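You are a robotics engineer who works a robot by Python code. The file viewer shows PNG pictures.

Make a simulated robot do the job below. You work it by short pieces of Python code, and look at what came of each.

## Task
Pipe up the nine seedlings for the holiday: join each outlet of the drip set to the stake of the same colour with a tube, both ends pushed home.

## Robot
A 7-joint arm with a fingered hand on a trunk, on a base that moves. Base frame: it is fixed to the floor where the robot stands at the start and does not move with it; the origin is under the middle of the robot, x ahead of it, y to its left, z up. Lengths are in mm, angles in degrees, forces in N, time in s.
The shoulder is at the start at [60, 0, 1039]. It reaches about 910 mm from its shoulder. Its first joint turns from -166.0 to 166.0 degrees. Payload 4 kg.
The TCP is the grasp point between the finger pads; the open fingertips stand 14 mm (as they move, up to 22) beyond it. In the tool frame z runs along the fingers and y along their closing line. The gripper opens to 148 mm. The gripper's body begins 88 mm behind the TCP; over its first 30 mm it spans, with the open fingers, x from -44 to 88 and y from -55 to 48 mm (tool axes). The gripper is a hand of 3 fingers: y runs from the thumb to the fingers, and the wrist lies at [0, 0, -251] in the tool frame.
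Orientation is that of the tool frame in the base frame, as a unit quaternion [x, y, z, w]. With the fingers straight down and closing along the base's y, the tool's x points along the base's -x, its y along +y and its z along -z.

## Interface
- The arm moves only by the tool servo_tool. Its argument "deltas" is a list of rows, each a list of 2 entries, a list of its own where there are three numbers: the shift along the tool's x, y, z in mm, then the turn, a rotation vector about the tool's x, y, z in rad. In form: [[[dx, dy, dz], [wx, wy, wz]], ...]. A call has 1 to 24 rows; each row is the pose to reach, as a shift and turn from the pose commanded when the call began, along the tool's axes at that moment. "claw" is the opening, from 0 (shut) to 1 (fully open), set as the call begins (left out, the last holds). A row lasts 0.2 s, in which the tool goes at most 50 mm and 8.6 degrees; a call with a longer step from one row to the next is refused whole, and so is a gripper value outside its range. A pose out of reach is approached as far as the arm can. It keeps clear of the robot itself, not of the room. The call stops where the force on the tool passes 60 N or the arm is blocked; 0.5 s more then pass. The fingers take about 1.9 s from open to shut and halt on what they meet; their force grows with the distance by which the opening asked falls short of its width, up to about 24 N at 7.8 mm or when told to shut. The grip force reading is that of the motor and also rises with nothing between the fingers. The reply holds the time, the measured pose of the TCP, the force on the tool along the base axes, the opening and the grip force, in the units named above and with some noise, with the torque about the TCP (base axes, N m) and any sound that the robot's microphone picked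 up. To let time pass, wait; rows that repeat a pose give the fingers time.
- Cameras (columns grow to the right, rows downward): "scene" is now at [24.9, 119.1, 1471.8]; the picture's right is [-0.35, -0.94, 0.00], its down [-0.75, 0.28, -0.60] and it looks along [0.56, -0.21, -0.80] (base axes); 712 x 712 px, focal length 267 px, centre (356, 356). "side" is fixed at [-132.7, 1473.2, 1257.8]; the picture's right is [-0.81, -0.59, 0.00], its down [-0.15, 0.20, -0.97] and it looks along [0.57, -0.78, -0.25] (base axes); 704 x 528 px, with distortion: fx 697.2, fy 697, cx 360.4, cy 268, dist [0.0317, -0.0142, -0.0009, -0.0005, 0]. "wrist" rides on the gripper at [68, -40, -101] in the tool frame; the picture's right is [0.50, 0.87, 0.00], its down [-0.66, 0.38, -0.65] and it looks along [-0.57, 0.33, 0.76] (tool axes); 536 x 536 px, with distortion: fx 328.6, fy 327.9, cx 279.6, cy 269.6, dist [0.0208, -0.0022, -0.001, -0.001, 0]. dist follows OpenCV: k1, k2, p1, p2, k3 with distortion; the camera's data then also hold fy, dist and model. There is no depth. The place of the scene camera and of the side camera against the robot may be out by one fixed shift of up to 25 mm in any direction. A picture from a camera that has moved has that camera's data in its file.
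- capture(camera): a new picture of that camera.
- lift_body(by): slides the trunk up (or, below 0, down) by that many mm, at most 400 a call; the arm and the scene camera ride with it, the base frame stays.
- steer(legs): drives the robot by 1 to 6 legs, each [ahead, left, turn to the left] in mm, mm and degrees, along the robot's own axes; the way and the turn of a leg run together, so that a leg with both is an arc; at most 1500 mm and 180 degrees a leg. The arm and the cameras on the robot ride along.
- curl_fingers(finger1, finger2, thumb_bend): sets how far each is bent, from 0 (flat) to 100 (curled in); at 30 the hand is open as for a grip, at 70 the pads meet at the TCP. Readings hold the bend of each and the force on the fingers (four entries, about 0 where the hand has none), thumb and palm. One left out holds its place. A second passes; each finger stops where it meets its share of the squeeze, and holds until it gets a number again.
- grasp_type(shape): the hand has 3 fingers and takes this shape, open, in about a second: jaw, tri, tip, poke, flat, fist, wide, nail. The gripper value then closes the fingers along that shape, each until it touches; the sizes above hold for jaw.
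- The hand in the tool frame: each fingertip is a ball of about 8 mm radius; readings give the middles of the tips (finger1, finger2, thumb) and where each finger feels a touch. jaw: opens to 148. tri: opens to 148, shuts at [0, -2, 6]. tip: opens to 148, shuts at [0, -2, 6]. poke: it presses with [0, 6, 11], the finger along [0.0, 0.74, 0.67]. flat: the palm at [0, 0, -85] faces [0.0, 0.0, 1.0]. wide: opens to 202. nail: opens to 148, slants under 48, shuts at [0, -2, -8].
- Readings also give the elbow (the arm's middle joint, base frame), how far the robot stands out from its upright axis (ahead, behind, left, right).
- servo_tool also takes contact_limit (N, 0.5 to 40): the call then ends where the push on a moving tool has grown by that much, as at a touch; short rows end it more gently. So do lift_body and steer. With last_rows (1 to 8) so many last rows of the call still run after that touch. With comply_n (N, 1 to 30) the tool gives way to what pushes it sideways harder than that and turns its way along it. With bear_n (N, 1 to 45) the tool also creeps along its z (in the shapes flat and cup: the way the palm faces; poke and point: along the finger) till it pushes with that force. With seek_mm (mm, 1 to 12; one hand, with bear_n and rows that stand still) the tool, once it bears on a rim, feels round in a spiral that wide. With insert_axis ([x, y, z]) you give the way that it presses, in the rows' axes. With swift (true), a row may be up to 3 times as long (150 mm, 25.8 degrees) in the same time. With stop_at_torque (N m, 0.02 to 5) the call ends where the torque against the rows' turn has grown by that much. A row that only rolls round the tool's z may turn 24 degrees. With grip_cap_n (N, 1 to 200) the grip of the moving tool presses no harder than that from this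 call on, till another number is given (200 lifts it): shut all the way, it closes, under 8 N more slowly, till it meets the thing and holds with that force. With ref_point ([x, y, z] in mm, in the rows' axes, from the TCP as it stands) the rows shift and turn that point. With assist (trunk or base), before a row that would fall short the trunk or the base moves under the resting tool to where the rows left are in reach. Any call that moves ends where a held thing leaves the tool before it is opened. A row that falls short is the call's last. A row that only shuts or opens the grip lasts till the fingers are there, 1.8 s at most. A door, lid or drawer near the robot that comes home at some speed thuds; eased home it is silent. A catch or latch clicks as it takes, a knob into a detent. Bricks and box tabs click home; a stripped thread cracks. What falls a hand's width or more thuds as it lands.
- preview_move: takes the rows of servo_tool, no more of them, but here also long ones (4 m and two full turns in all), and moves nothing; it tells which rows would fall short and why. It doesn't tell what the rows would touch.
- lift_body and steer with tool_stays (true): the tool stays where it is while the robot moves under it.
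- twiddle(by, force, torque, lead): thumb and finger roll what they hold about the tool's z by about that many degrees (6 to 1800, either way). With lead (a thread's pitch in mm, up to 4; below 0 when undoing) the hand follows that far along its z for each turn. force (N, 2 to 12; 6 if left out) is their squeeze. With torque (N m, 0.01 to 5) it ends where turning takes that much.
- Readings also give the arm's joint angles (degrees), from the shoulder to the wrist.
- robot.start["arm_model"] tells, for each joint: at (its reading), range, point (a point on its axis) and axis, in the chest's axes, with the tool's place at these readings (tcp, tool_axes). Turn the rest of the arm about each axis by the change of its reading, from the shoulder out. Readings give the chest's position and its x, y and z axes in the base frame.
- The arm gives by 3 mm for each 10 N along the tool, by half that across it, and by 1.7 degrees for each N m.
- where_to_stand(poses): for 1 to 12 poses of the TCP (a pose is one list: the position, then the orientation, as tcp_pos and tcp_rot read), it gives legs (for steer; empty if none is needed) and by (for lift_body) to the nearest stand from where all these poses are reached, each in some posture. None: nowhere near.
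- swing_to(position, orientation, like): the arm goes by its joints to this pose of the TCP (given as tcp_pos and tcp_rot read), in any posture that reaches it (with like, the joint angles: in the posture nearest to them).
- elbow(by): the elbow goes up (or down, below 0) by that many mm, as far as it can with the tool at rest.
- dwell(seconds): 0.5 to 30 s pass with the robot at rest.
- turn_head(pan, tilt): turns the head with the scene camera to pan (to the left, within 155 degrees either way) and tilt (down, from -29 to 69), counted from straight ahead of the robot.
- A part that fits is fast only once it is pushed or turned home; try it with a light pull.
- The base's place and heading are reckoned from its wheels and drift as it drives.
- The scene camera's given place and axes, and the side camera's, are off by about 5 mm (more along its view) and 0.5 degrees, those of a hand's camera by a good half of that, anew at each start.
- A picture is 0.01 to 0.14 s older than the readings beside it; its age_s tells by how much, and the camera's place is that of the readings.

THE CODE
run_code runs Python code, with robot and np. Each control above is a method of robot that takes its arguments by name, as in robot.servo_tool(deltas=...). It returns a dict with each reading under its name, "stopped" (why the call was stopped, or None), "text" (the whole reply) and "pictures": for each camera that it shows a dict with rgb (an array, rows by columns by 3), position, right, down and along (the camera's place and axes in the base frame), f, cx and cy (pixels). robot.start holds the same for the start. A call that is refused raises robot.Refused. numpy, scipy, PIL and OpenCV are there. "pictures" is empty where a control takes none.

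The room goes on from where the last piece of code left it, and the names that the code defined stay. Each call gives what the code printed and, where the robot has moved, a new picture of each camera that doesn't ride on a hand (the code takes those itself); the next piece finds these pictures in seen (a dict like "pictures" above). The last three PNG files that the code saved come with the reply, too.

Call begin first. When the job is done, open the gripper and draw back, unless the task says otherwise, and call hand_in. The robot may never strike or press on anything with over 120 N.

Request:
begin()

```text
The code runs in /workdir/runs/start0.
time_s: 0.0
tcp_pos: [287.6, -189.7, 982.1]
tcp_rot: [0.001, 1.0, 0.001, 0.001]
contact_force: [0.7, -0.3, 0.1]
moment: [0.01, -0.02, 0.01]
gripper_width: 147.8
gripper_force: 0.1
shape: jaw
bend: [30.0, 30.0, 30.0]
finger forces: [0.0, 0.1, 0.0, 0.0, 0.0, 0.1]
fingertips: [[70.7, 40.8, 6.1], [-71.2, 40.8, 5.3], [0.4, -82.4, 5.6]]
joint angles: [19.1, -5.6, -19.5, 128.1, -2.2, 57.1, -127.3]
elbow: [56.1, -11.5, 1377.4]
trunk travel left (down, up): [-474.0, 116.0]
robot x, y, heading: [0.1, -1.4, 0.2]
stands out: [371.0, 285.0, 315.0, 281.0]
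chest position: [0.7, -0.4, 1039.5]
chest axes: [[1.0, 0.0, 0.0], [0.0, 1.0, 0.0], [0.0, 0.0, 1.0]]
head pan, tilt: [-20.6, 53.4]
at 0 s; pictures: scene, side
```

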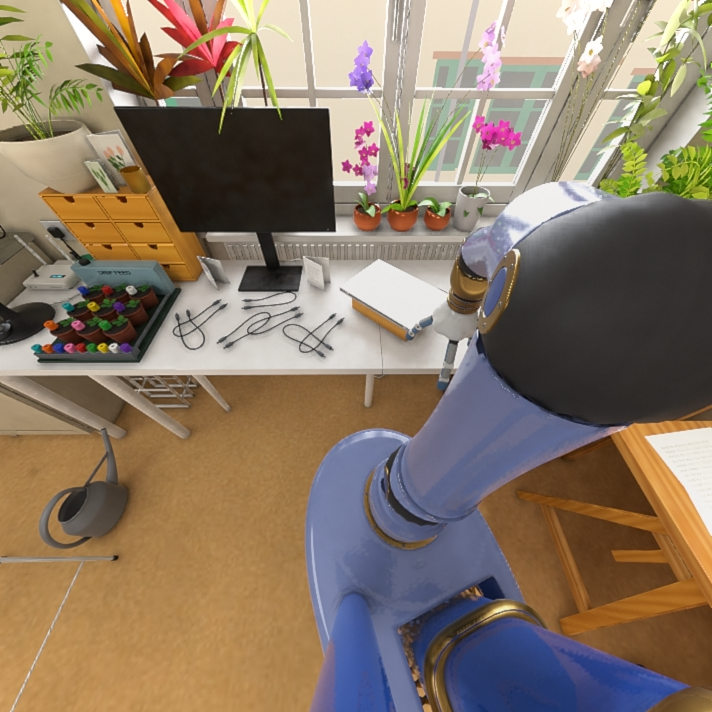

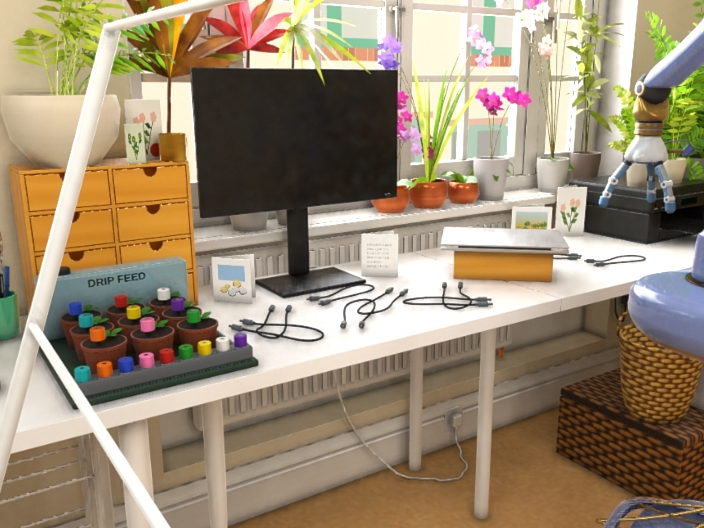

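```python
import numpy as np, cv2, time
from PIL import Image
from scipy.spatial.transform import Rotation as Rot
s=robot.start
print(s.keys())
print(s['arm_model'])
for k,p in s['pictures'].items():
    print(k,{a:(b if a!='rgb' else b.shape) for a,b in p.items()})
def crop(p,x0,y0,x1,y1,sc,name):
    im=p['rgb'] if isinstance(p,dict) else p
    im=np.ascontiguousarray(im[y0:y1,x0:x1]).astype(np.uint8)
    im=cv2.resize(im,None,fx=sc,fy=sc,interpolation=cv2.INTER_CUBIC)
    Image.fromarray(im).save(name)
crop(s['pictures']['side'],20,230,300,420,4,'a.png')
crop(s['pictures']['scene'],20,240,360,380,4,'b.png')
crop(s['pictures']['side'],200,210,680,360,3,'c.png')
```

```text
dict_keys(['stopped', 'text', 'time_s', 'tcp_pos', 'tcp_rot', 'contact_force', 'moment', 'gripper_width', 'gripper_force', 'shape', 'bend', 'finger forces', 'fingertips', 'joint angles', 'elbow', 'trunk travel left (down, up)', 'robot x, y, heading', 'stands out', 'chest position', 'chest axes', 'head pan, tilt', 'pictures', 'arm_model'])
{'at': [19.1, -5.57, -19.54, 128.14, -2.22, 57.13, -127.34], 'range': [[-164.0, 164.0], [-84.0, 118.0], [-147.0, 147.0], [2.0, 147.0], [-164.0, 164.0], [-115.0, 115.0], [-172.0, 172.0]], 'point': [[60.0, 0.0, -161.7], [60.0, 0.0, 0.2], [50.7, 3.2, 100.7], [57.5, -12.1, 338.5], [141.5, -78.0, 313.0], [288.3, -190.0, 193.7], [288.3, -190.0, 123.7]], 'axis': [[0.0, 0.0, -1.0], [0.3272, 0.945, 0.0], [-0.0917, 0.0317, 0.9953], [0.6229, 0.7817, 0.0325], [0.6677, -0.5095, -0.5427], [0.6066, 0.795, 0.0], [0.0, -0.0001, -1.0]], 'slides': [False, False, False, False, False, False, False], 'tcp': [288.3, -190.0, -57.0], 'tool_axes': [[-1.0, 0.0, 0.0], [0.0, 1.0, -0.0001], [0.0, -0.0001, -1.0]]}
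scene {'position': array([  24.9,  119.1, 1471.8]), 'right': array([-0.3517, -0.9361,  0.    ]), 'down': array([-0.7519,  0.2825, -0.5957]), 'along': array([ 0.5576, -0.2095, -0.8032]), 'f': 266.8, 'cx': 356.0, 'cy': 356.0, 'age_s': 0.032, 'rgb': (712, 712, 3)}
wrist {'position': array([ 219.4, -230.9, 1082.4]), 'right': array([-0.5006,  0.8657, -0.0021]), 'down': array([0.6544, 0.38  , 0.6538]), 'along': array([ 0.5669,  0.3258, -0.7567]), 'f': 328.6, 'cx': 279.6, 'cy': 269.6, 'fy': 327.9, 'dist': array([ 0.0208, -0.0022, -0.001 , -0.001 ,  0.    ]), 'model': 'radial', 'age_s': 0.044, 'rgb': (536, 536, 3)}
side {'position': array([-132.7, 1473.2, 1257.8]), 'right': array([-0.8051, -0.5931,  0.    ]), 'down': array([-0.151 ,  0.205 , -0.9671]), 'along': array([ 0.5736, -0.7786, -0.2546]), 'f': 697.2, 'cx': 360.4, 'cy': 268.0, 'fy': 697.0, 'dist': array([ 0.0317, -0.0142, -0.0009, -0.0005,  0.    ]), 'model': 'radial', 'age_s': 0.024, 'rgb': (528, 704, 3)}
at 0 s; pictures: a.png, b.png, c.png
```

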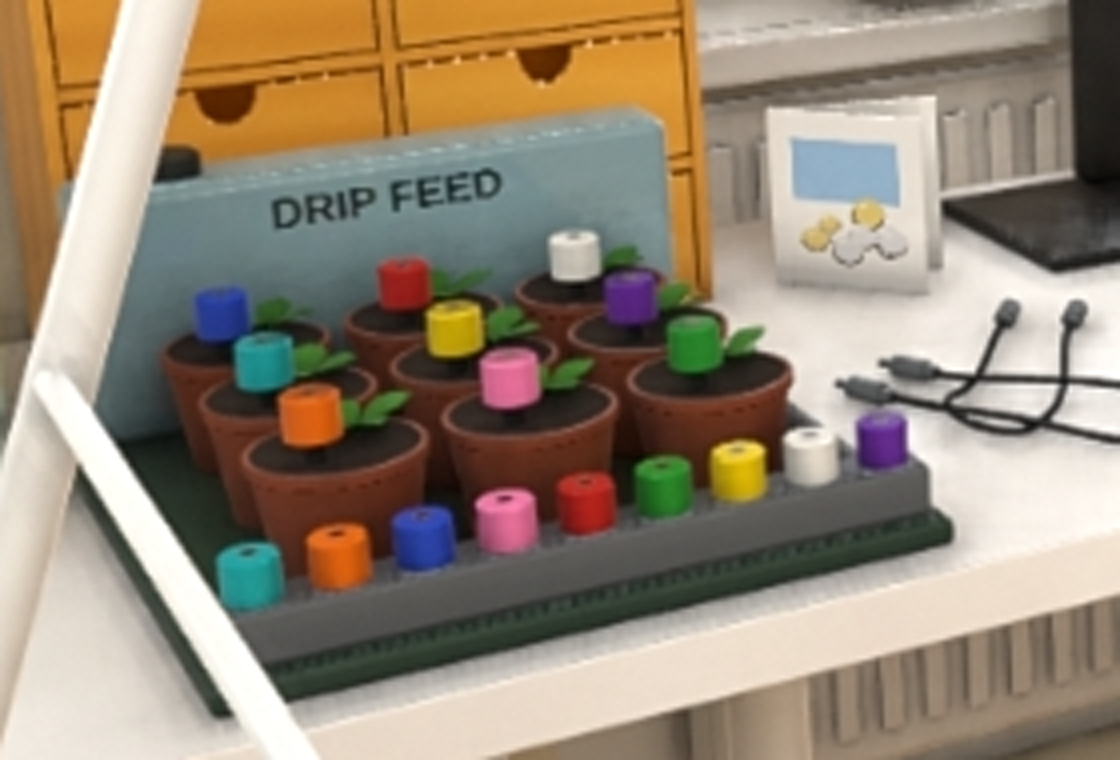

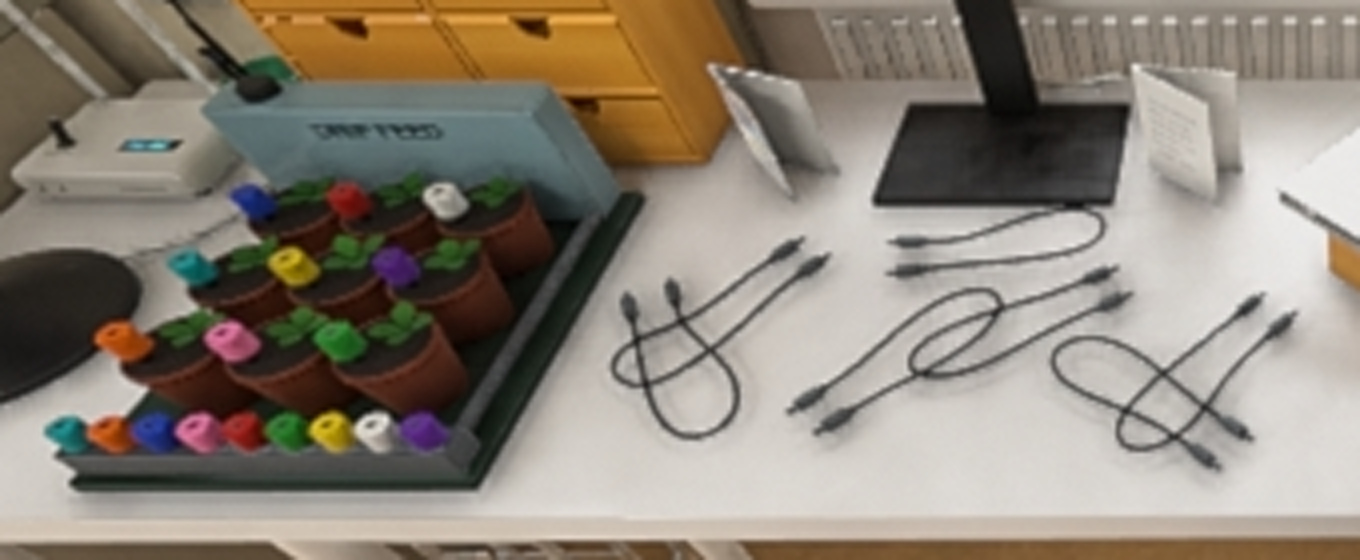

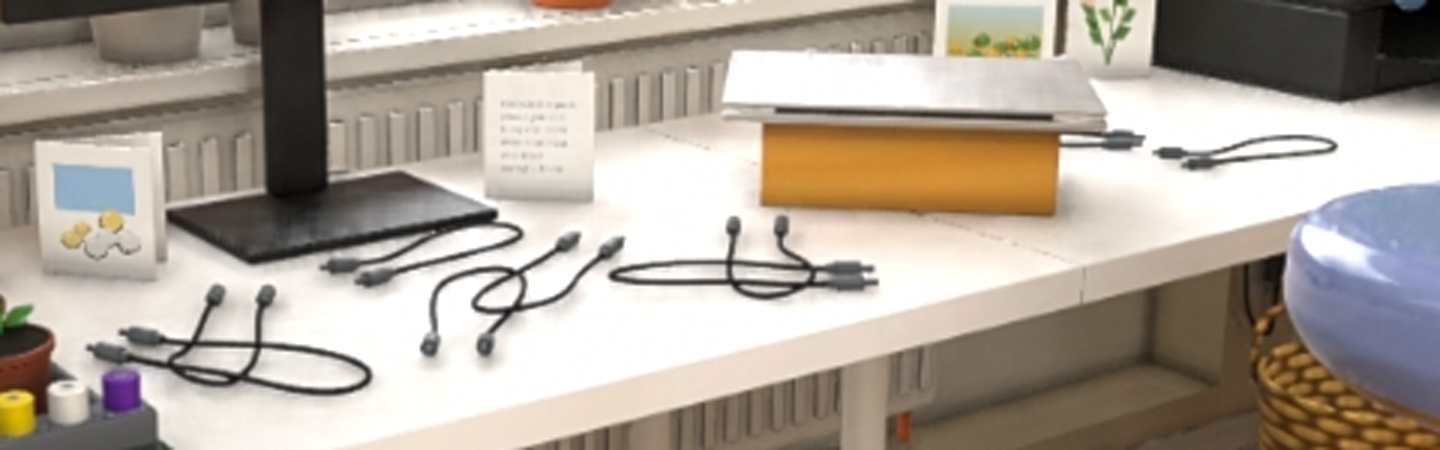

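```python
def ray(p,u,v):
    fx=p['f']; fy=p.get('fy',fx)
    if 'dist' in p:
        K=np.array([[fx,0,p['cx']],[0,fy,p['cy']],[0,0,1]])
        x,y=cv2.undistortPoints(np.array([[[u,v]]],float),K,np.array(p['dist'],float))[0,0]
    else:
        x,y=(u-p['cx'])/fx,(v-p['cy'])/fy
    d=x*np.array(p['right'])+y*np.array(p['down'])+np.array(p['along'])
    return np.array(p['position'],float),d/np.linalg.norm(d)
def proj(p,X):
    X=np.atleast_2d(np.array(X,float))-np.array(p['position'])
    x=X@p['right']/(X@p['along']); y=X@p['down']/(X@p['along'])
    if 'dist' in p:
        k1,k2,p1,p2,k3=p['dist']; r2=x*x+y*y; g=1+k1*r2+k2*r2**2+k3*r2**3
        x,y=x*g+2*p1*x*y+p2*(r2+2*x*x), y*g+p1*(r2+2*y*y)+2*p2*x*y
    return np.squeeze(np.stack([p['f']*x+p['cx'],p.get('fy',p['f'])*y+p['cy']],-1))
def onz(p,u,v,z):
    o,d=ray(p,u,v); return o+d*(z-o[2])/d[2]
def tri(obs):
    A=np.zeros((3,3));b=np.zeros(3);rs=[]
    for p,u,v in obs:
        o,d=ray(p,u,v); M=np.eye(3)-np.outer(d,d); A+=M;b+=M@o; rs.append((o,M))
    X=np.linalg.solve(A,b)
    return X,[round(float(np.linalg.norm(M@(X-o))),1) for o,M in rs]
np.set_printoptions(precision=2,suppress=True,linewidth=150)
S=s['pictures']['scene'];D=s['pictures']['side']
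def a(u,v): return (D,20+u/4,230+v/4)
def b(u,v): return (S,20+u/4,240+v/4)
def c(u,v): return (D,200+u/3,210+v/3)
print('teal out',tri([a(250,550),b(62,427)]))
print('purple out',tri([a(882,418),b(420,424)]))
print('orange st',tri([a(310,392),b(115,333)]))
print('green st',tri([a(695,322),b(335,333)]))
print('blue st',tri([a(222,294),b(247,194)]))
print('white st',tri([a(574,236),b(440,194)]))
print('mon base',tri([c(250,260),b(876,205)]),tri([c(497,218),b(1115,203)]))
print('plug',tri([c(345,265),b(910,242)]),tri([c(850,282),b(1202,455)]))
for u,v in [(0,372),(200,372),(440,370)]: print(onz(S,u,v,740))
print('can',onz(S,90,520,0),onz(S,107,432,250),'rack',onz(S,117,558,0))
print('chair',onz(S,517,495,0),onz(S,562,625,0))
print('legs',onz(S,368,405,0),onz(S,227,408,0),onz(S,185,435,0),onz(S,120,433,0))
```

```text
teal out (array([871.71, 881.78, 809.24]), [3.2, 3.2])
purple out (array([776.81, 618.28, 808.63]), [2.8, 2.8])
orange st (array([913.45, 822.1 , 852.4 ]), [3.8, 3.8])
green st (array([853.89, 660.31, 852.07]), [3.0, 3.0])
blue st (array([1073.07,  763.04,  851.33]), [3.5, 3.5])
white st (array([1013.08,  602.99,  852.09]), [2.7, 2.7])
mon base (array([996.37, 262.75, 753.7 ]), [2.2, 2.2]) (array([913.29,  33.67, 752.12]), [3.7, 3.7])
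plug (array([918.66, 235.91, 758.46]), [4.0, 4.0]) (array([566.04,  40.8 , 759.49]), [3.1, 3.1])
[ 881.33 1040.7   740.  ]
[651.35 428.58 740.  ]
[ 382.19 -310.09  740.  ]
can [ 586.32 1248.64    0.  ] [ 868.39 1054.23  250.  ] rack [ 380.9  1108.28    0.  ]
chair [ -36.38 -709.89    0.  ] [-470.01 -559.7     0.  ]
legs [ 675.95 -203.      0.  ] [955.24 596.47   0.  ] [866.85 831.45  -0.  ] [1008.54 1175.74    0.  ]
at 0 s; pictures: none, as the robot has not moved
```

```python
ims=[]
P={}
for pan,tilt in [(60,55),(-85,50),(150,60)]:
    r=robot.turn_head(pan=pan,tilt=tilt)
    p=robot.capture(camera='scene')['pictures']['scene']
    P[pan]=p
    Image.fromarray(p['rgb']).save(f'h{pan}.png')
    print(pan,{a:b for a,b in p.items() if a!='rgb'})
print(r['text'])
r=robot.turn_head(pan=-20.6,tilt=53)
```

```text
60 {'position': array([ -15.7,  227.3, 1469.2]), 'right': array([ 0.86, -0.5 ,  0.  ]), 'down': array([-0.41, -0.71, -0.57]), 'along': array([ 0.29,  0.49, -0.82]), 'f': 266.8, 'cx': 356.0, 'cy': 356.0, 'age_s': 0.034}
-85 {'position': array([ -51.6,   55.9, 1477.5]), 'right': array([-1.  , -0.09,  0.  ]), 'down': array([-0.07,  0.76, -0.64]), 'along': array([ 0.06, -0.64, -0.77]), 'f': 266.8, 'cx': 356.0, 'cy': 356.0, 'age_s': 0.051}
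150 {'position': array([-130. ,  191.5, 1461.9]), 'right': array([0.5 , 0.86, 0.  ]), 'down': array([ 0.75, -0.43, -0.5 ]), 'along': array([-0.43,  0.25, -0.87]), 'f': 266.8, 'cx': 356.0, 'cy': 356.0, 'age_s': 0.038}
time_s: 8.4
tcp_pos: [287.6, -189.7, 982.0]
tcp_rot: [0.001, 1.0, 0.001, 0.001]
contact_force: [0.5, -0.3, 0.6]
moment: [0.0, 0.03, -0.04]
gripper_width: 147.8
gripper_force: 0.1
shape: jaw
bend: [30.0, 30.0, 30.0]
finger forces: [0.1, 0.0, 0.0, 0.0, 0.0, 0.1]
fingertips: [[70.7, 40.8, 6.1], [-71.2, 40.8, 5.3], [0.4, -82.4, 5.6]]
joint angles: [19.1, -5.6, -19.5, 128.1, -2.2, 57.1, -127.3]
elbow: [56.1, -11.5, 1377.4]
trunk travel left (down, up): [-474.0, 116.0]
robot x, y, heading: [0.1, -1.4, 0.2]
stands out: [371.0, 285.0, 300.0, 281.0]
chest position: [0.7, -0.4, 1039.5]
chest axes: [[1.0, 0.0, 0.0], [0.0, 1.0, 0.0], [0.0, 0.0, 1.0]]
head pan, tilt: [149.9, 60.0]
at 11 s; pictures: scene, side, h60.png, h-85.png, h150.png
```

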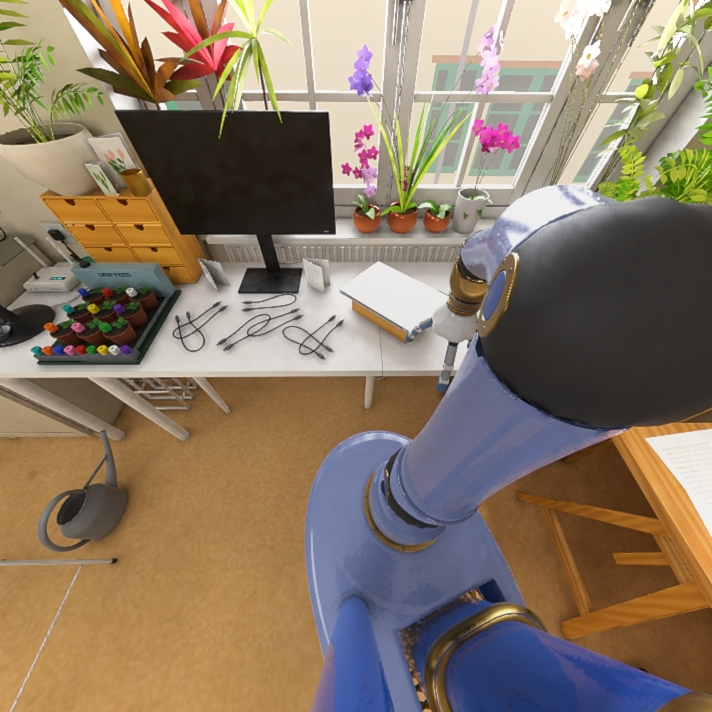

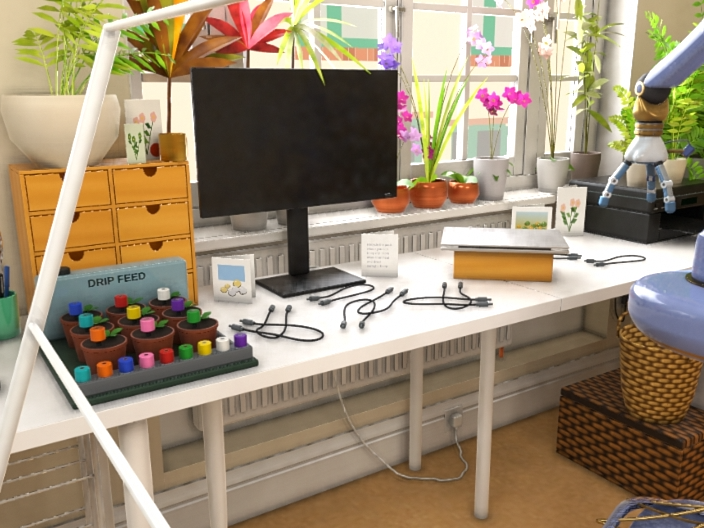

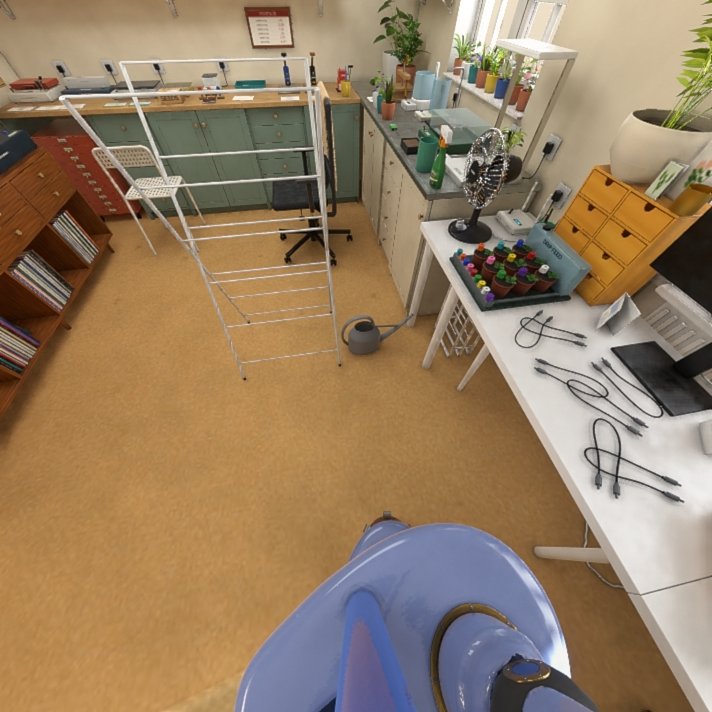

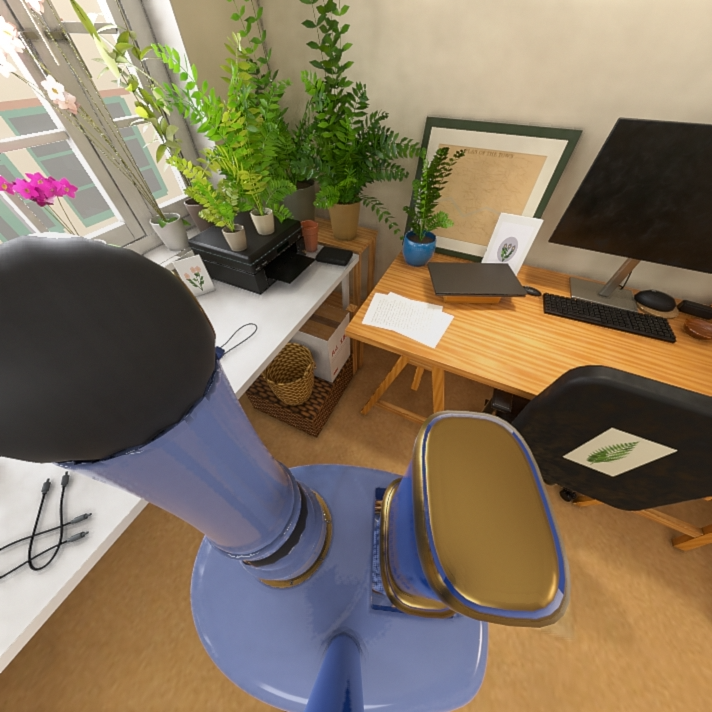

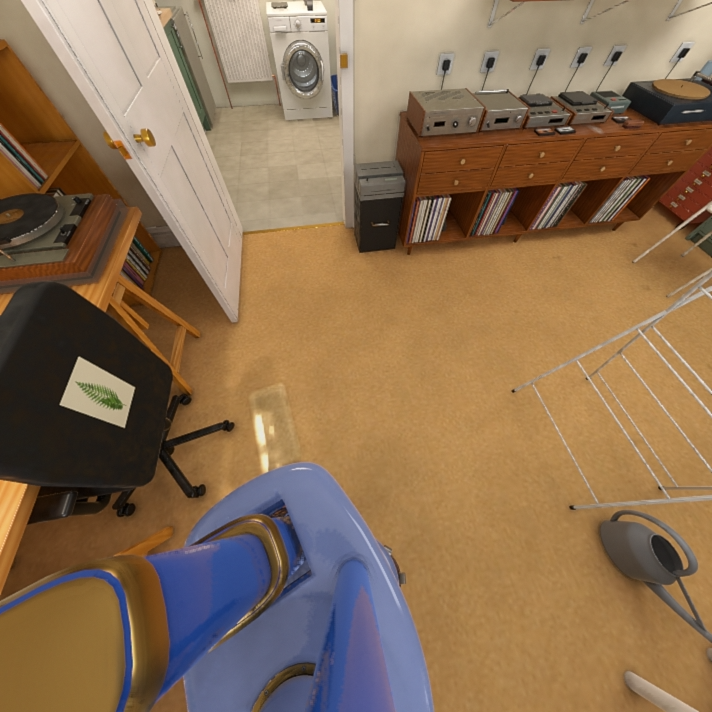

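```python
ang=np.radians(-20.4)
U=np.array([np.cos(ang),np.sin(ang),0]);V=np.array([-np.sin(ang),np.cos(ang),0]);Z=np.array([0,0,1.])
RD=np.stack([U,V,Z],1)
def dk(X): return np.array(X,float)@RD
def bs(x): return np.array(x,float)@RD.T
p=P[60]
for n,(u,v,z) in dict(rack1=(245,378,0),rack2=(340,365,0),rack3=(333,313,0),rack4=(248,322,0),can=(365,345,0),leg1=(425,365,0),leg2=(460,388,0),leg3=(538,552,0),edge1=(421,223,750),edge2=(640,600,750)).items():
    print(n,dk(onz(p,u,v,z)))
print('rack top',dk(tri([(p,318,90),(D,113,27)])[0]))
print('side cam',dk(D['position']))
p=P[-85]
for n,(u,v,z) in dict(wdesk=(347,332,750),wdesk2=(400,255,750),wdesk3=(530,392,750),leg=(364,412,0),basket=(318,434,0),tube=(250,326,752),tubeb=(222,352,752),edge=(358,256,750)).items():
    print(n,dk(onz(p,u,v,z)))
p=P[150]
for n,(u,v,z) in dict(ch1=(230,426,0),ch2=(198,492,0),r1=(514,390,0),r2=(573,507,0)).items():
    print(n,dk(onz(p,u,v,z)))
for u,v in [(1130,138),(1120,143),(1165,153),(1195,163),(1335,146)]:
    print(dk(onz(D,*c(u,v)[1:],757)))
for u,v in [(630,305),(672,290),(790,248),(815,263),(910,242),(905,270),(1100,275),(1115,300),(808,398),(833,420),(1248,307),(1282,325),(1235,428),(1202,455)]:
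    print(dk(onz(S,*b(u,v)[1:],757)))
print('monitor',dk(tri([(S,335,230),(D,398,196)])[0]),dk(tri([(S,180,231),(D,200,217)])[0]))
```

```text
rack1 [-643.79 1169.38    0.  ]
rack2 [ -35.99 1164.7     0.  ]
rack3 [ -24.67 1638.31    0.  ]
rack4 [-653.08 1653.84    0.  ]
can [ 156.68 1298.73    0.  ]
leg1 [ 513.59 1070.24    0.  ]
leg2 [673.81 870.44   0.  ]
leg3 [696.28  35.36   0.  ]
edge1 [ 452.3  1452.21  750.  ]
edge2 [451.58  17.21 750.  ]
rack top [ -28.23 1173.46 1298.89]
side cam [-637.89 1334.55 1257.8 ]
wdesk [ 278.75 -611.98  750.  ]
wdesk2 [  284.65 -1239.33   750.  ]
wdesk3 [-371.9  -621.54  750.  ]
leg [ 228.78 -702.09    0.  ]
basket [ 411.34 -457.86    0.  ]
tube [ 636.34 -476.14  752.  ]
tubeb [ 638.03 -325.78  752.  ]
edge [  478.54 -1135.84   750.  ]
ch1 [-698.88 -480.74    0.  ]
ch2 [-393.56 -614.3     0.  ]
r1 [-634.66 1154.99    0.  ]
r2 [ -25.77 1156.06    0.  ]
[ 714.96 -329.46  757.  ]
[ 706.36 -304.56  757.  ]
[ 654.97 -308.74  757.  ]
[ 613.36 -300.85  757.  ]
[ 582.04 -470.46  757.  ]
[699.74 787.27 757.  ]
[719.55 755.3  757.  ]
[777.6  661.22 757.  ]
[756.19 630.47 757.  ]
[785.88 545.55 757.  ]
[746.13 540.88 757.  ]
[738.59 352.01 757.  ]
[704.81 333.41 757.  ]
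[585.3  586.74 757.  ]
[560.51 557.93 757.  ]
[695.18 207.78 757.  ]
[671.85 175.23 757.  ]
[550.57 211.63 757.  ]
[521.72 237.66 757.  ]
monitor [922.54 191.15 962.01] [932.78 760.72 956.75]
at 11 s; pictures: none, as the robot has not moved
```

```python
r=robot.steer(legs=[[0,0,-20.6],[40,560,0]])
print(r['text'])
r=robot.turn_head(pan=10,tilt=50)
```

```text
time_s: 16.4
tcp_pos: [432.3, 228.3, 981.7]
tcp_rot: [0.18, 0.984, 0.0, 0.0]
contact_force: [0.5, -0.7, -0.4]
moment: [0.0, 0.0, -0.01]
gripper_width: 147.8
gripper_force: 0.0
shape: jaw
bend: [30.0, 30.0, 30.0]
finger forces: [0.0, 0.0, 0.0, 0.0, 0.0, 0.1]
fingertips: [[70.7, 40.8, 6.1], [-71.2, 40.8, 5.3], [0.4, -82.4, 5.6]]
joint angles: [19.1, -5.6, -19.5, 128.1, -2.2, 57.1, -127.3]
elbow: [276.1, 476.7, 1377.6]
trunk travel left (down, up): [-474.0, 116.0]
robot x, y, heading: [229.7, 507.6, -21.0]
stands out: [371.0, 322.0, 327.0, 303.0]
chest position: [228.4, 509.1, 1039.8]
chest axes: [[0.9348, -0.3553, 0.0], [0.3553, 0.9348, -0.0002], [0.0001, 0.0001, 1.0]]
head pan, tilt: [-20.6, 53.1]
at 18 s; pictures: scene, side
```

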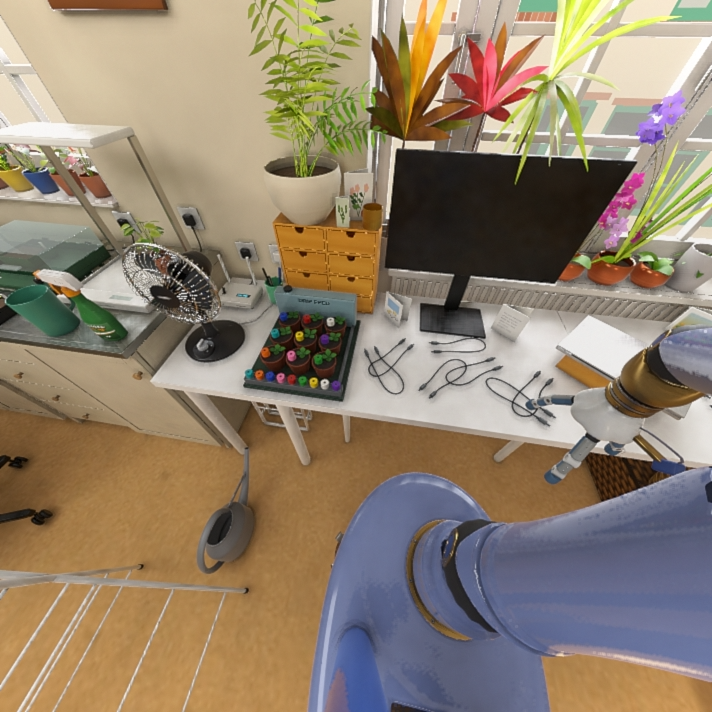

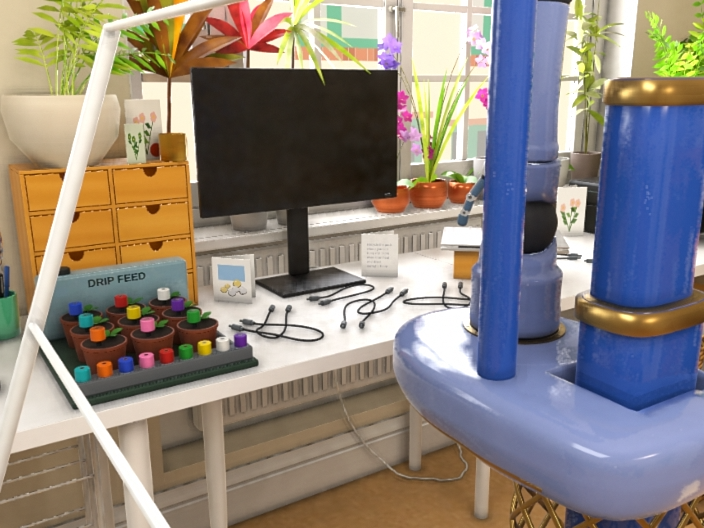

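```python
ST={'r':r}
def upd(r):
    if 'tcp_pos' in r: ST['r']=r
    return r
def pose(r=None):
    r=r or ST['r']
    return dk(r['tcp_pos']), RD.T@Rot.from_quat(r['tcp_rot']).as_matrix()
def brief(r=None):
    r=r or ST['r']; p,R=pose(r)
    print('t',r['time_s'],'pos',p,'F',dk(r['contact_force']),'w',r['gripper_width'],'gf',r['gripper_force'],'q',np.round(r['joint angles']).astype(int).tolist(),'stop',r['stopped'],r.get('sound',''))
def rows_to(p,R,p0,R0,step=40,astep=7.5,n=None):
    d=R0.T@(np.array(p,float)-p0); w=Rot.from_matrix(R0.T@R).as_rotvec()
    if n is None: n=max(1,int(np.ceil(max(np.linalg.norm(d)/step,np.degrees(np.linalg.norm(w))/astep))))
    return [[(d*(i/n)).tolist(),(w*(i/n)).tolist()] for i in range(1,n+1)]
def move(p=None,R=None,step=40,astep=7.5,hold=0,quiet=False,**kw):
    p0,R0=pose()
    p=p0 if p is None else np.array(p,float); R=R0 if R is None else R
    for it in range(8):
        p0,R0=pose()
        rows=rows_to(p,R,p0,R0,step,astep)
        last=len(rows)+hold<=24
        rows=rows+[rows[-1]]*hold if last else rows[:20]
        r=upd(robot.servo_tool(deltas=rows,**kw))
        if r['stopped'] or last: break
    if not quiet or r['stopped']: brief(r)
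    return r
def prev(p,R):
    p0,R0=pose()
    r=robot.preview_move(deltas=rows_to(p,R,p0,R0,n=8)); print(r['text']); return r
def cam(name='wrist'):
    r=robot.capture(camera=name); p=dict(r['pictures'][name])
    for k in ('position','right','down','along'): p[k]=dk(p[k])
    p['tcp']=pose()
    return p
def Rz(a): return Rot.from_euler('z',a,degrees=True).as_matrix()
def Rx(a): return Rot.from_euler('x',a,degrees=True).as_matrix()
def Ry(a): return Rot.from_euler('y',a,degrees=True).as_matrix()
R_DOWN=np.diag([-1.,1,-1])
def save(p,name,sc=1): 
    im=p['rgb'] if isinstance(p,dict) else p
    crop(im,0,0,im.shape[1],im.shape[0],sc,name)
print(pose())
r=move([520,620,980],R_DOWN)
print(r['text'])
print(r['pictures'].keys())
w=cam(); save(w,'w.png',1.5)
```

```text
(array([325.56, 364.22, 981.6 ]), array([[-1.  ,  0.01,  0.  ],
       [ 0.01,  1.  ,  0.  ],
       [ 0.  ,  0.  , -1.  ]]))
t 20.0 pos [520.88 617.92 977.6 ] F [-0.69  0.7  -0.3 ] w 147.8 gf 0.0 q [-6, 16, 4, 103, -1, 61, -80] stop None 
time_s: 20.0
tcp_pos: [703.6, 397.6, 977.6]
tcp_rot: [0.181, 0.983, 0.0, -0.002]
contact_force: [-0.4, 0.9, -0.3]
moment: [0.04, 0.02, -0.01]
gripper_width: 147.8
gripper_force: 0.0
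shape: jaw
bend: [30.0, 30.0, 30.0]
finger forces: [0.0, 0.0, 0.0, 0.1, 0.0, 0.1]
fingertips: [[70.7, 40.8, 6.1], [-71.2, 40.8, 5.3], [0.4, -82.4, 5.6]]
joint angles: [-5.5, 16.0, 4.1, 102.9, -1.4, 61.4, -79.9]
elbow: [410.6, 457.6, 1351.1]
joints allow a turn about the tool's z of: [310.0, -100.0]
trunk travel left (down, up): [-474.0, 116.0]
robot x, y, heading: [229.6, 507.4, -21.0]
stands out: [565.0, 322.0, 338.0, 303.0]
chest position: [228.0, 508.7, 1039.8]
chest axes: [[0.9348, -0.3553, 0.0001], [0.3553, 0.9348, 0.0001], [-0.0002, 0.0, 1.0]]
head pan, tilt: [9.9, 50.0]
dict_keys([])
at 20 s; pictures: scene, side, w.png
```

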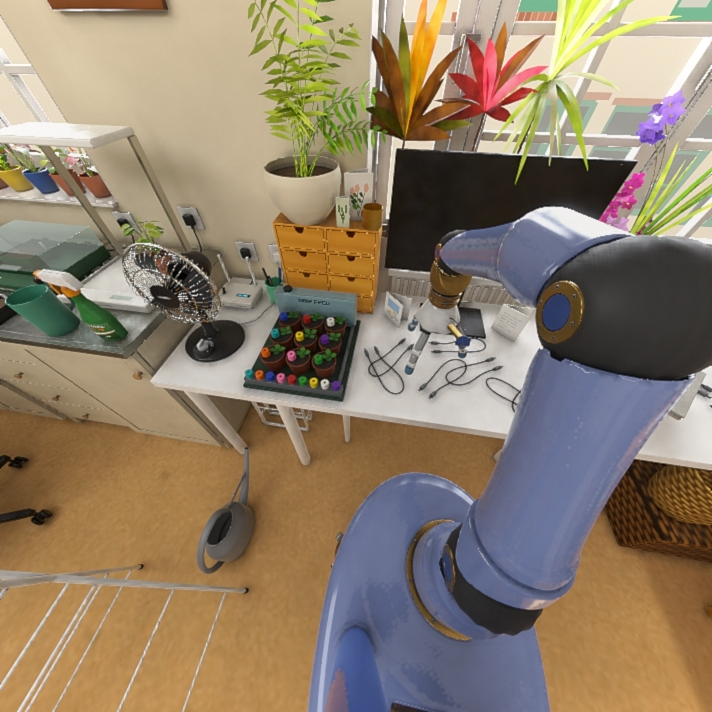

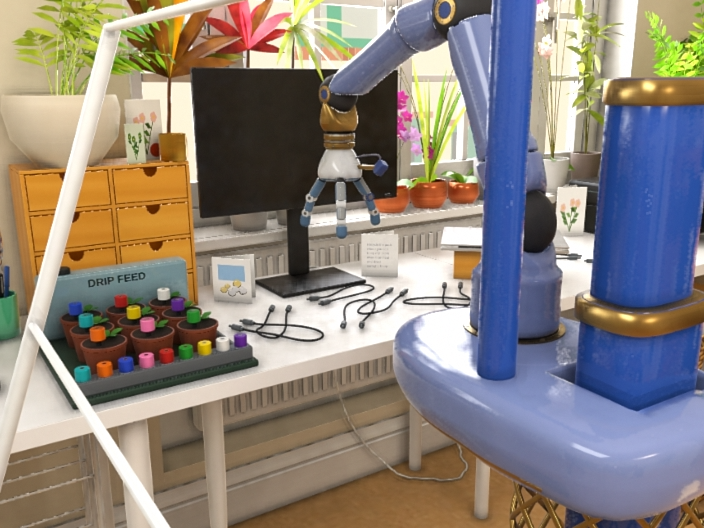

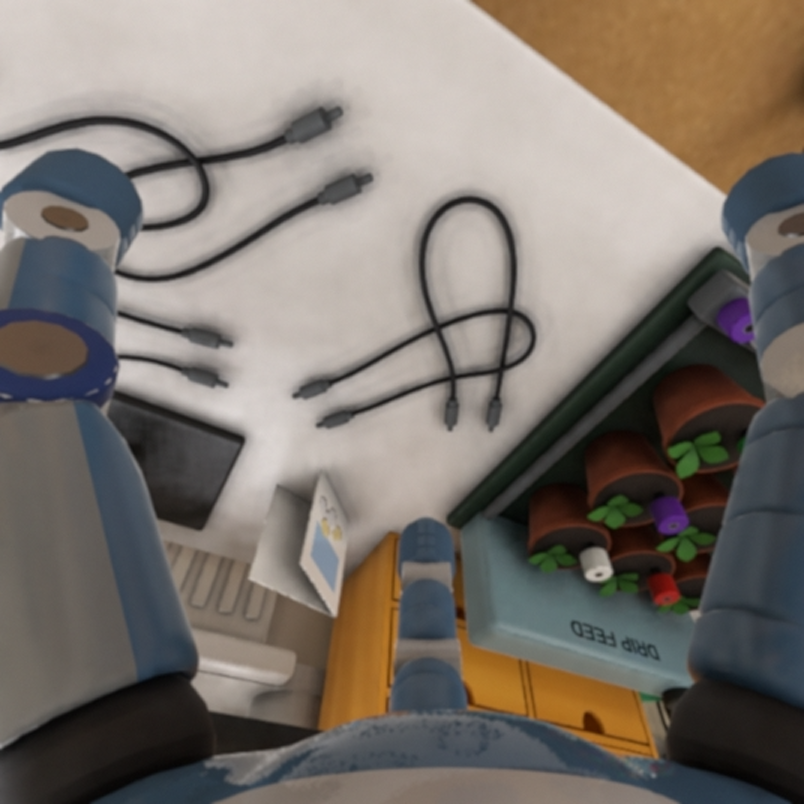

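```python
def still(n=1,**kw):
    return upd(robot.servo_tool(deltas=[[[0,0,0],[0,0,0]]]*n,**kw))
tiles=[];tiles2=[]
for sh in ['jaw','tri','tip','nail']:
    r=upd(robot.grasp_type(shape=sh))
    row=[]
    for cl in [0.5,0.25,0.15,0.08,0.0]:
        r=still(3,claw=cl)
        print(sh,cl,r['gripper_width'],r['bend'],r['fingertips'],r['gripper_force'])
        if cl in(0.25,0.0):
            d=cam('side'); w=cam()
            tiles.append(cv2.resize(d['rgb'][130:250,290:400],None,fx=3,fy=3,interpolation=cv2.INTER_CUBIC)); tiles2.append(cv2.resize(w['rgb'],(360,360),interpolation=cv2.INTER_AREA))
brief()
def grid(t,n):
    t=list(t)
    while len(t)%n: t.append(np.zeros_like(t[0]))
    return np.vstack([np.hstack(t[i:i+n]) for i in range(0,len(t),n)])
save(grid(tiles,4),'a.png');save(grid(tiles2,4),'b.png')
```

```text
jaw 0.5 73.1 [50.0, 50.0, 50.0] [[38.4, 23.1, 5.9], [-39.3, 22.3, 6.1], [-0.2, -45.4, 5.6]] 0.1
jaw 0.25 37.3 [60.0, 60.0, 60.0] [[22.9, 12.9, 5.5], [-23.2, 12.7, 6.3], [0.2, -27.6, 6.8]] 0.0
jaw 0.15 21.7 [65.0, 64.0, 64.0] [[16.0, 9.1, 6.3], [-15.6, 10.1, 5.6], [-0.1, -18.8, 6.1]] 0.1
jaw 0.08 11.8 [67.0, 67.0, 67.0] [[11.1, 6.7, 5.7], [-10.9, 7.0, 5.4], [0.2, -13.2, 5.5]] 0.1
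jaw 0.0 0.1 [70.0, 71.0, 70.0] [[5.1, 4.5, 5.9], [-4.9, 3.5, 5.5], [-0.4, -5.0, 6.4]] 24.2
tri 0.5 74.0 [50.0, 50.0, 50.0] [[38.5, 23.2, 5.9], [-38.5, 22.9, 5.1], [0.7, -44.9, 6.4]] 0.1
tri 0.25 36.8 [61.0, 61.0, 60.0] [[21.8, 12.6, 5.6], [-21.7, 12.7, 5.0], [0.0, -25.9, 6.4]] 0.0
tri 0.15 23.3 [64.0, 64.0, 63.0] [[15.8, 7.9, 6.1], [-15.6, 9.4, 5.9], [-0.2, -18.7, 4.8]] 0.1
tri 0.08 12.7 [68.0, 68.0, 67.0] [[11.4, 7.0, 5.2], [-11.9, 6.6, 4.1], [-0.4, -11.9, 5.0]] 0.0
tri 0.0 0.0 [71.0, 71.0, 70.0] [[4.6, 3.9, 5.2], [-5.1, 4.5, 5.6], [0.1, -4.1, 6.3]] 23.9
tip 0.5 73.0 [50.0, 50.0, 50.0] [[37.9, 22.2, 5.4], [-38.3, 23.5, 5.6], [0.5, -45.0, 6.4]] 0.0
tip 0.25 36.7 [60.0, 60.0, 60.0] [[22.7, 12.9, 6.2], [-23.0, 13.1, 5.1], [0.1, -26.6, 5.6]] 0.1
tip 0.15 22.7 [64.0, 64.0, 64.0] [[16.0, 9.5, 5.9], [-17.0, 9.7, 5.6], [-0.3, -18.5, 6.1]] 0.1
tip 0.08 12.3 [67.0, 67.0, 66.0] [[10.5, 7.0, 6.1], [-11.4, 7.4, 5.5], [0.0, -14.1, 6.3]] 0.1
tip 0.0 0.2 [71.0, 71.0, 70.0] [[5.3, 2.6, 5.3], [-5.4, 3.0, 7.2], [0.4, -6.3, 5.4]] 24.3
nail 0.5 72.3 [51.0, 51.0, 51.0] [[38.1, 21.6, 6.0], [-37.3, 22.1, 6.5], [-0.3, -44.0, 6.4]] 0.0
nail 0.25 36.9 [65.0, 65.0, 53.0] [[21.7, 13.2, -8.1], [-22.6, 12.8, -8.5], [-0.3, -25.7, -8.0]] 0.1
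nail 0.15 21.7 [70.0, 70.0, 57.0] [[15.6, 10.5, -8.2], [-15.6, 9.1, -8.3], [-0.1, -19.3, -7.8]] 0.1
nail 0.08 11.8 [72.0, 72.0, 60.0] [[12.4, 7.1, -8.5], [-11.6, 6.7, -9.5], [-0.1, -12.7, -7.0]] 0.1
nail 0.0 0.0 [75.0, 75.0, 83.0] [[5.9, 3.6, -8.2], [-6.1, 4.2, -8.9], [-0.3, -5.4, -9.0]] 24.4
t 56.4 pos [520.94 618.05 977.3 ] F [-0.56 -0.21  0.6 ] w 0.0 gf 24.4 q [-5, 16, 4, 103, -1, 61, -80] stop None
at 56 s; pictures: scene, side, a.png, b.png
```

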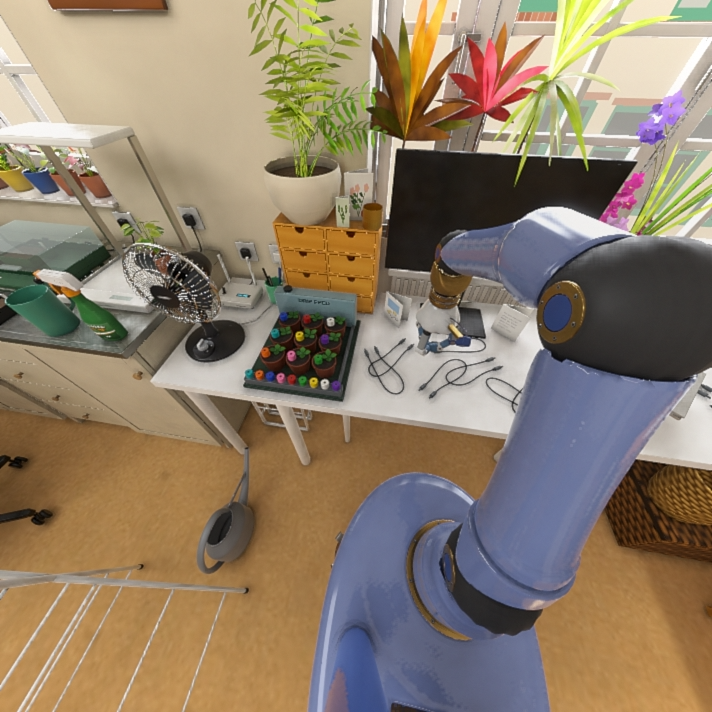

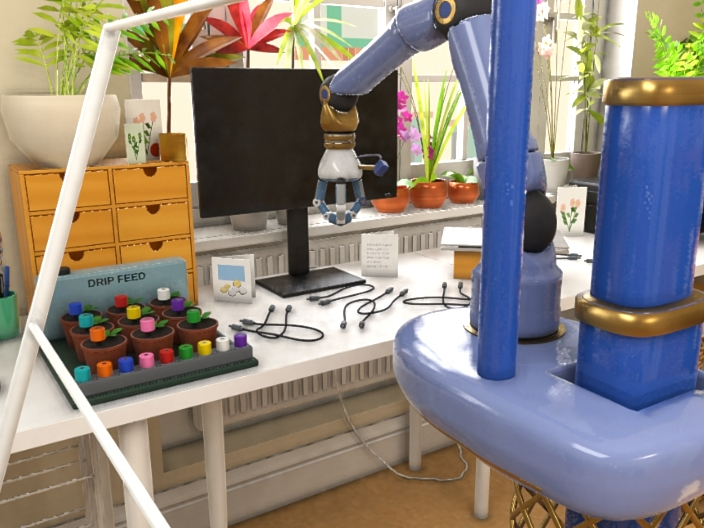

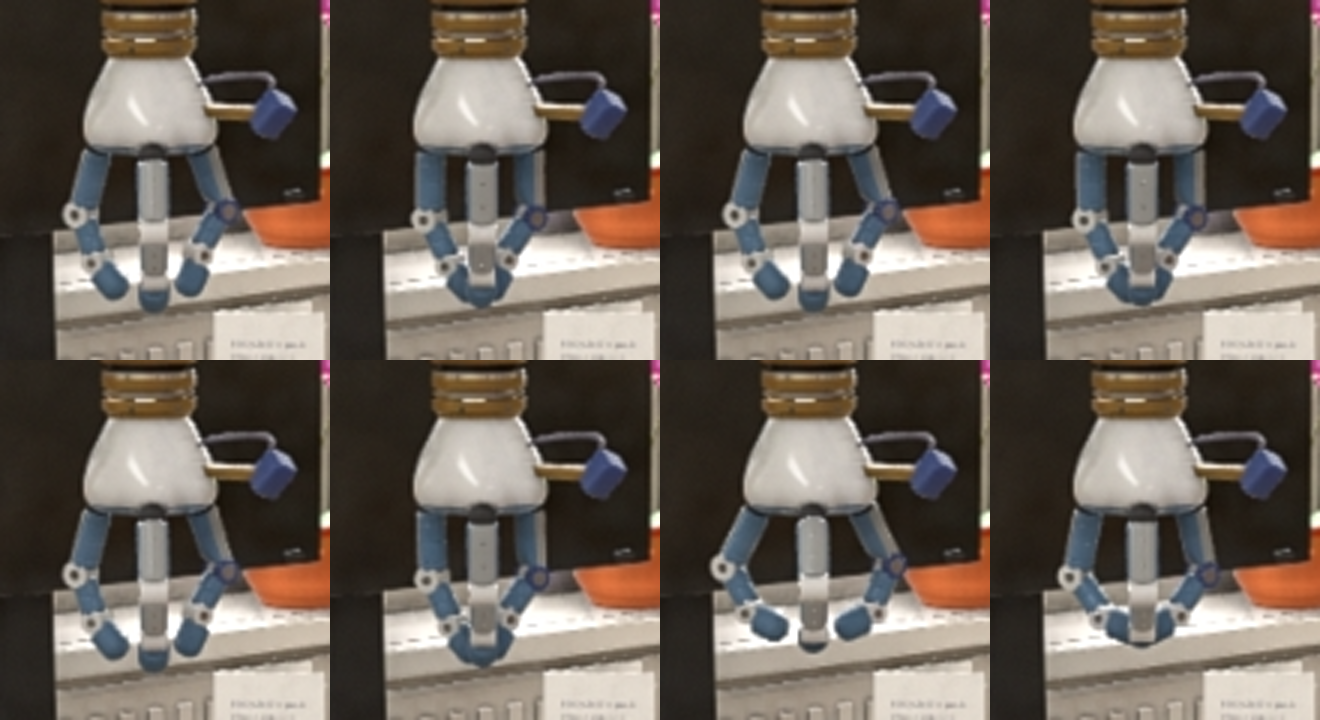

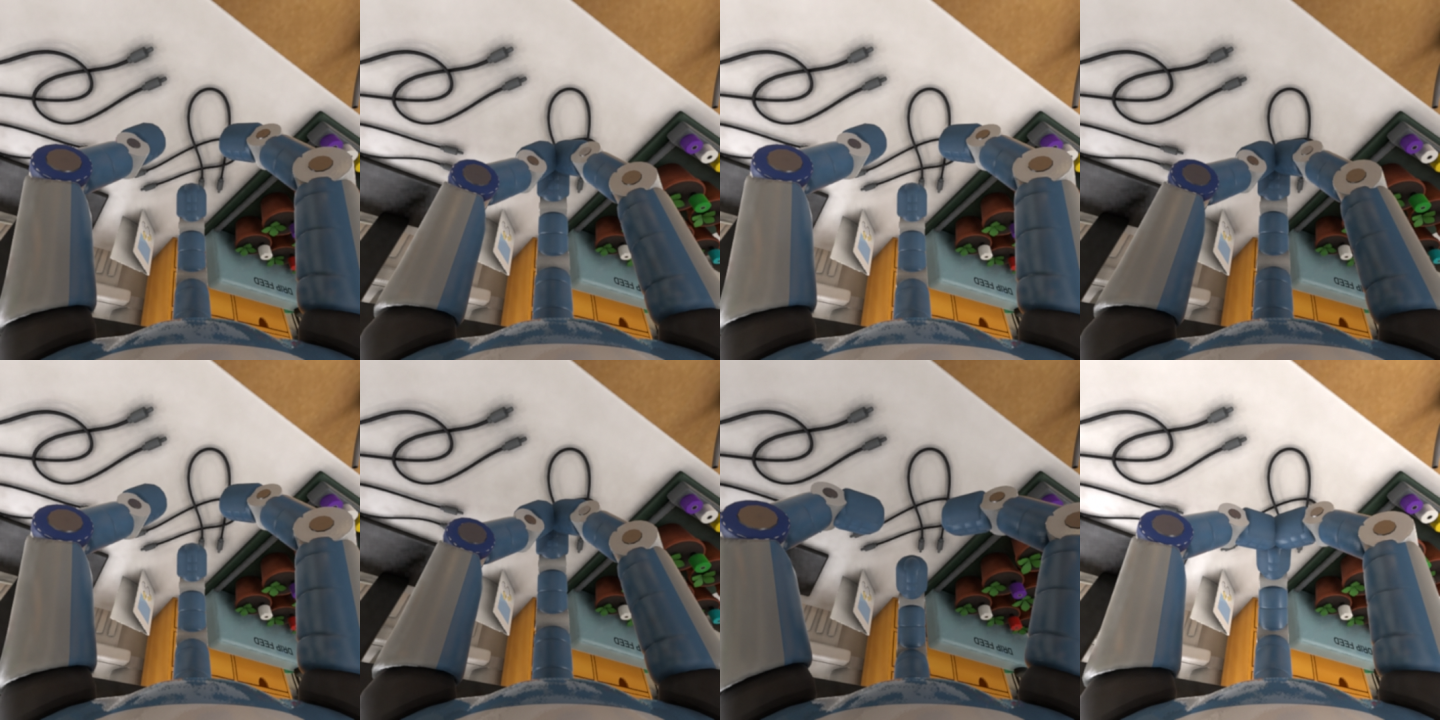

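```python
r=upd(robot.grasp_type(shape='jaw'))
W={}
def goto(p,R,**kw):
    r=move(p,R,quiet=True,**kw)
    if r['stopped']: return r
    p1,R1=pose()
    if np.linalg.norm(p1-p)>1.0 or np.degrees(np.linalg.norm(Rot.from_matrix(R1.T@R).as_rotvec()))>0.5:
        r=move(p,R,quiet=True,**kw)
    return r
t=[]
for i,(p,yaw) in enumerate([([570,575,790],-30),([570,575,790],30),([570,575,790],-100)]):
    r=goto(np.array(p),Rz(yaw)@R_DOWN); brief()
    w=cam(); W['p%d'%i]=w
    save(w,f'w{i}.png',2)
```

```text
t 59.6 pos [569.09 575.78 789.9 ] F [ 0.1  -0.28  0.4 ] w 146.3 gf 0.0 q [-5, 40, -2, 102, 2, 38, -59] stop None 
t 62.4 pos [571.51 574.44 787.5 ] F [ 1.24 -0.18 -0.4 ] w 146.3 gf 0.3 q [6, 41, 12, 102, -13, 39, -108] stop None 
t 67.0 pos [569.48 575.6  790.2 ] F [-0.27 -1.28  0.2 ] w 146.3 gf 0.0 q [-17, 42, -19, 102, 20, 39, -4] stop None
at 67 s; pictures: scene, side, w0.png, w1.png, w2.png
```

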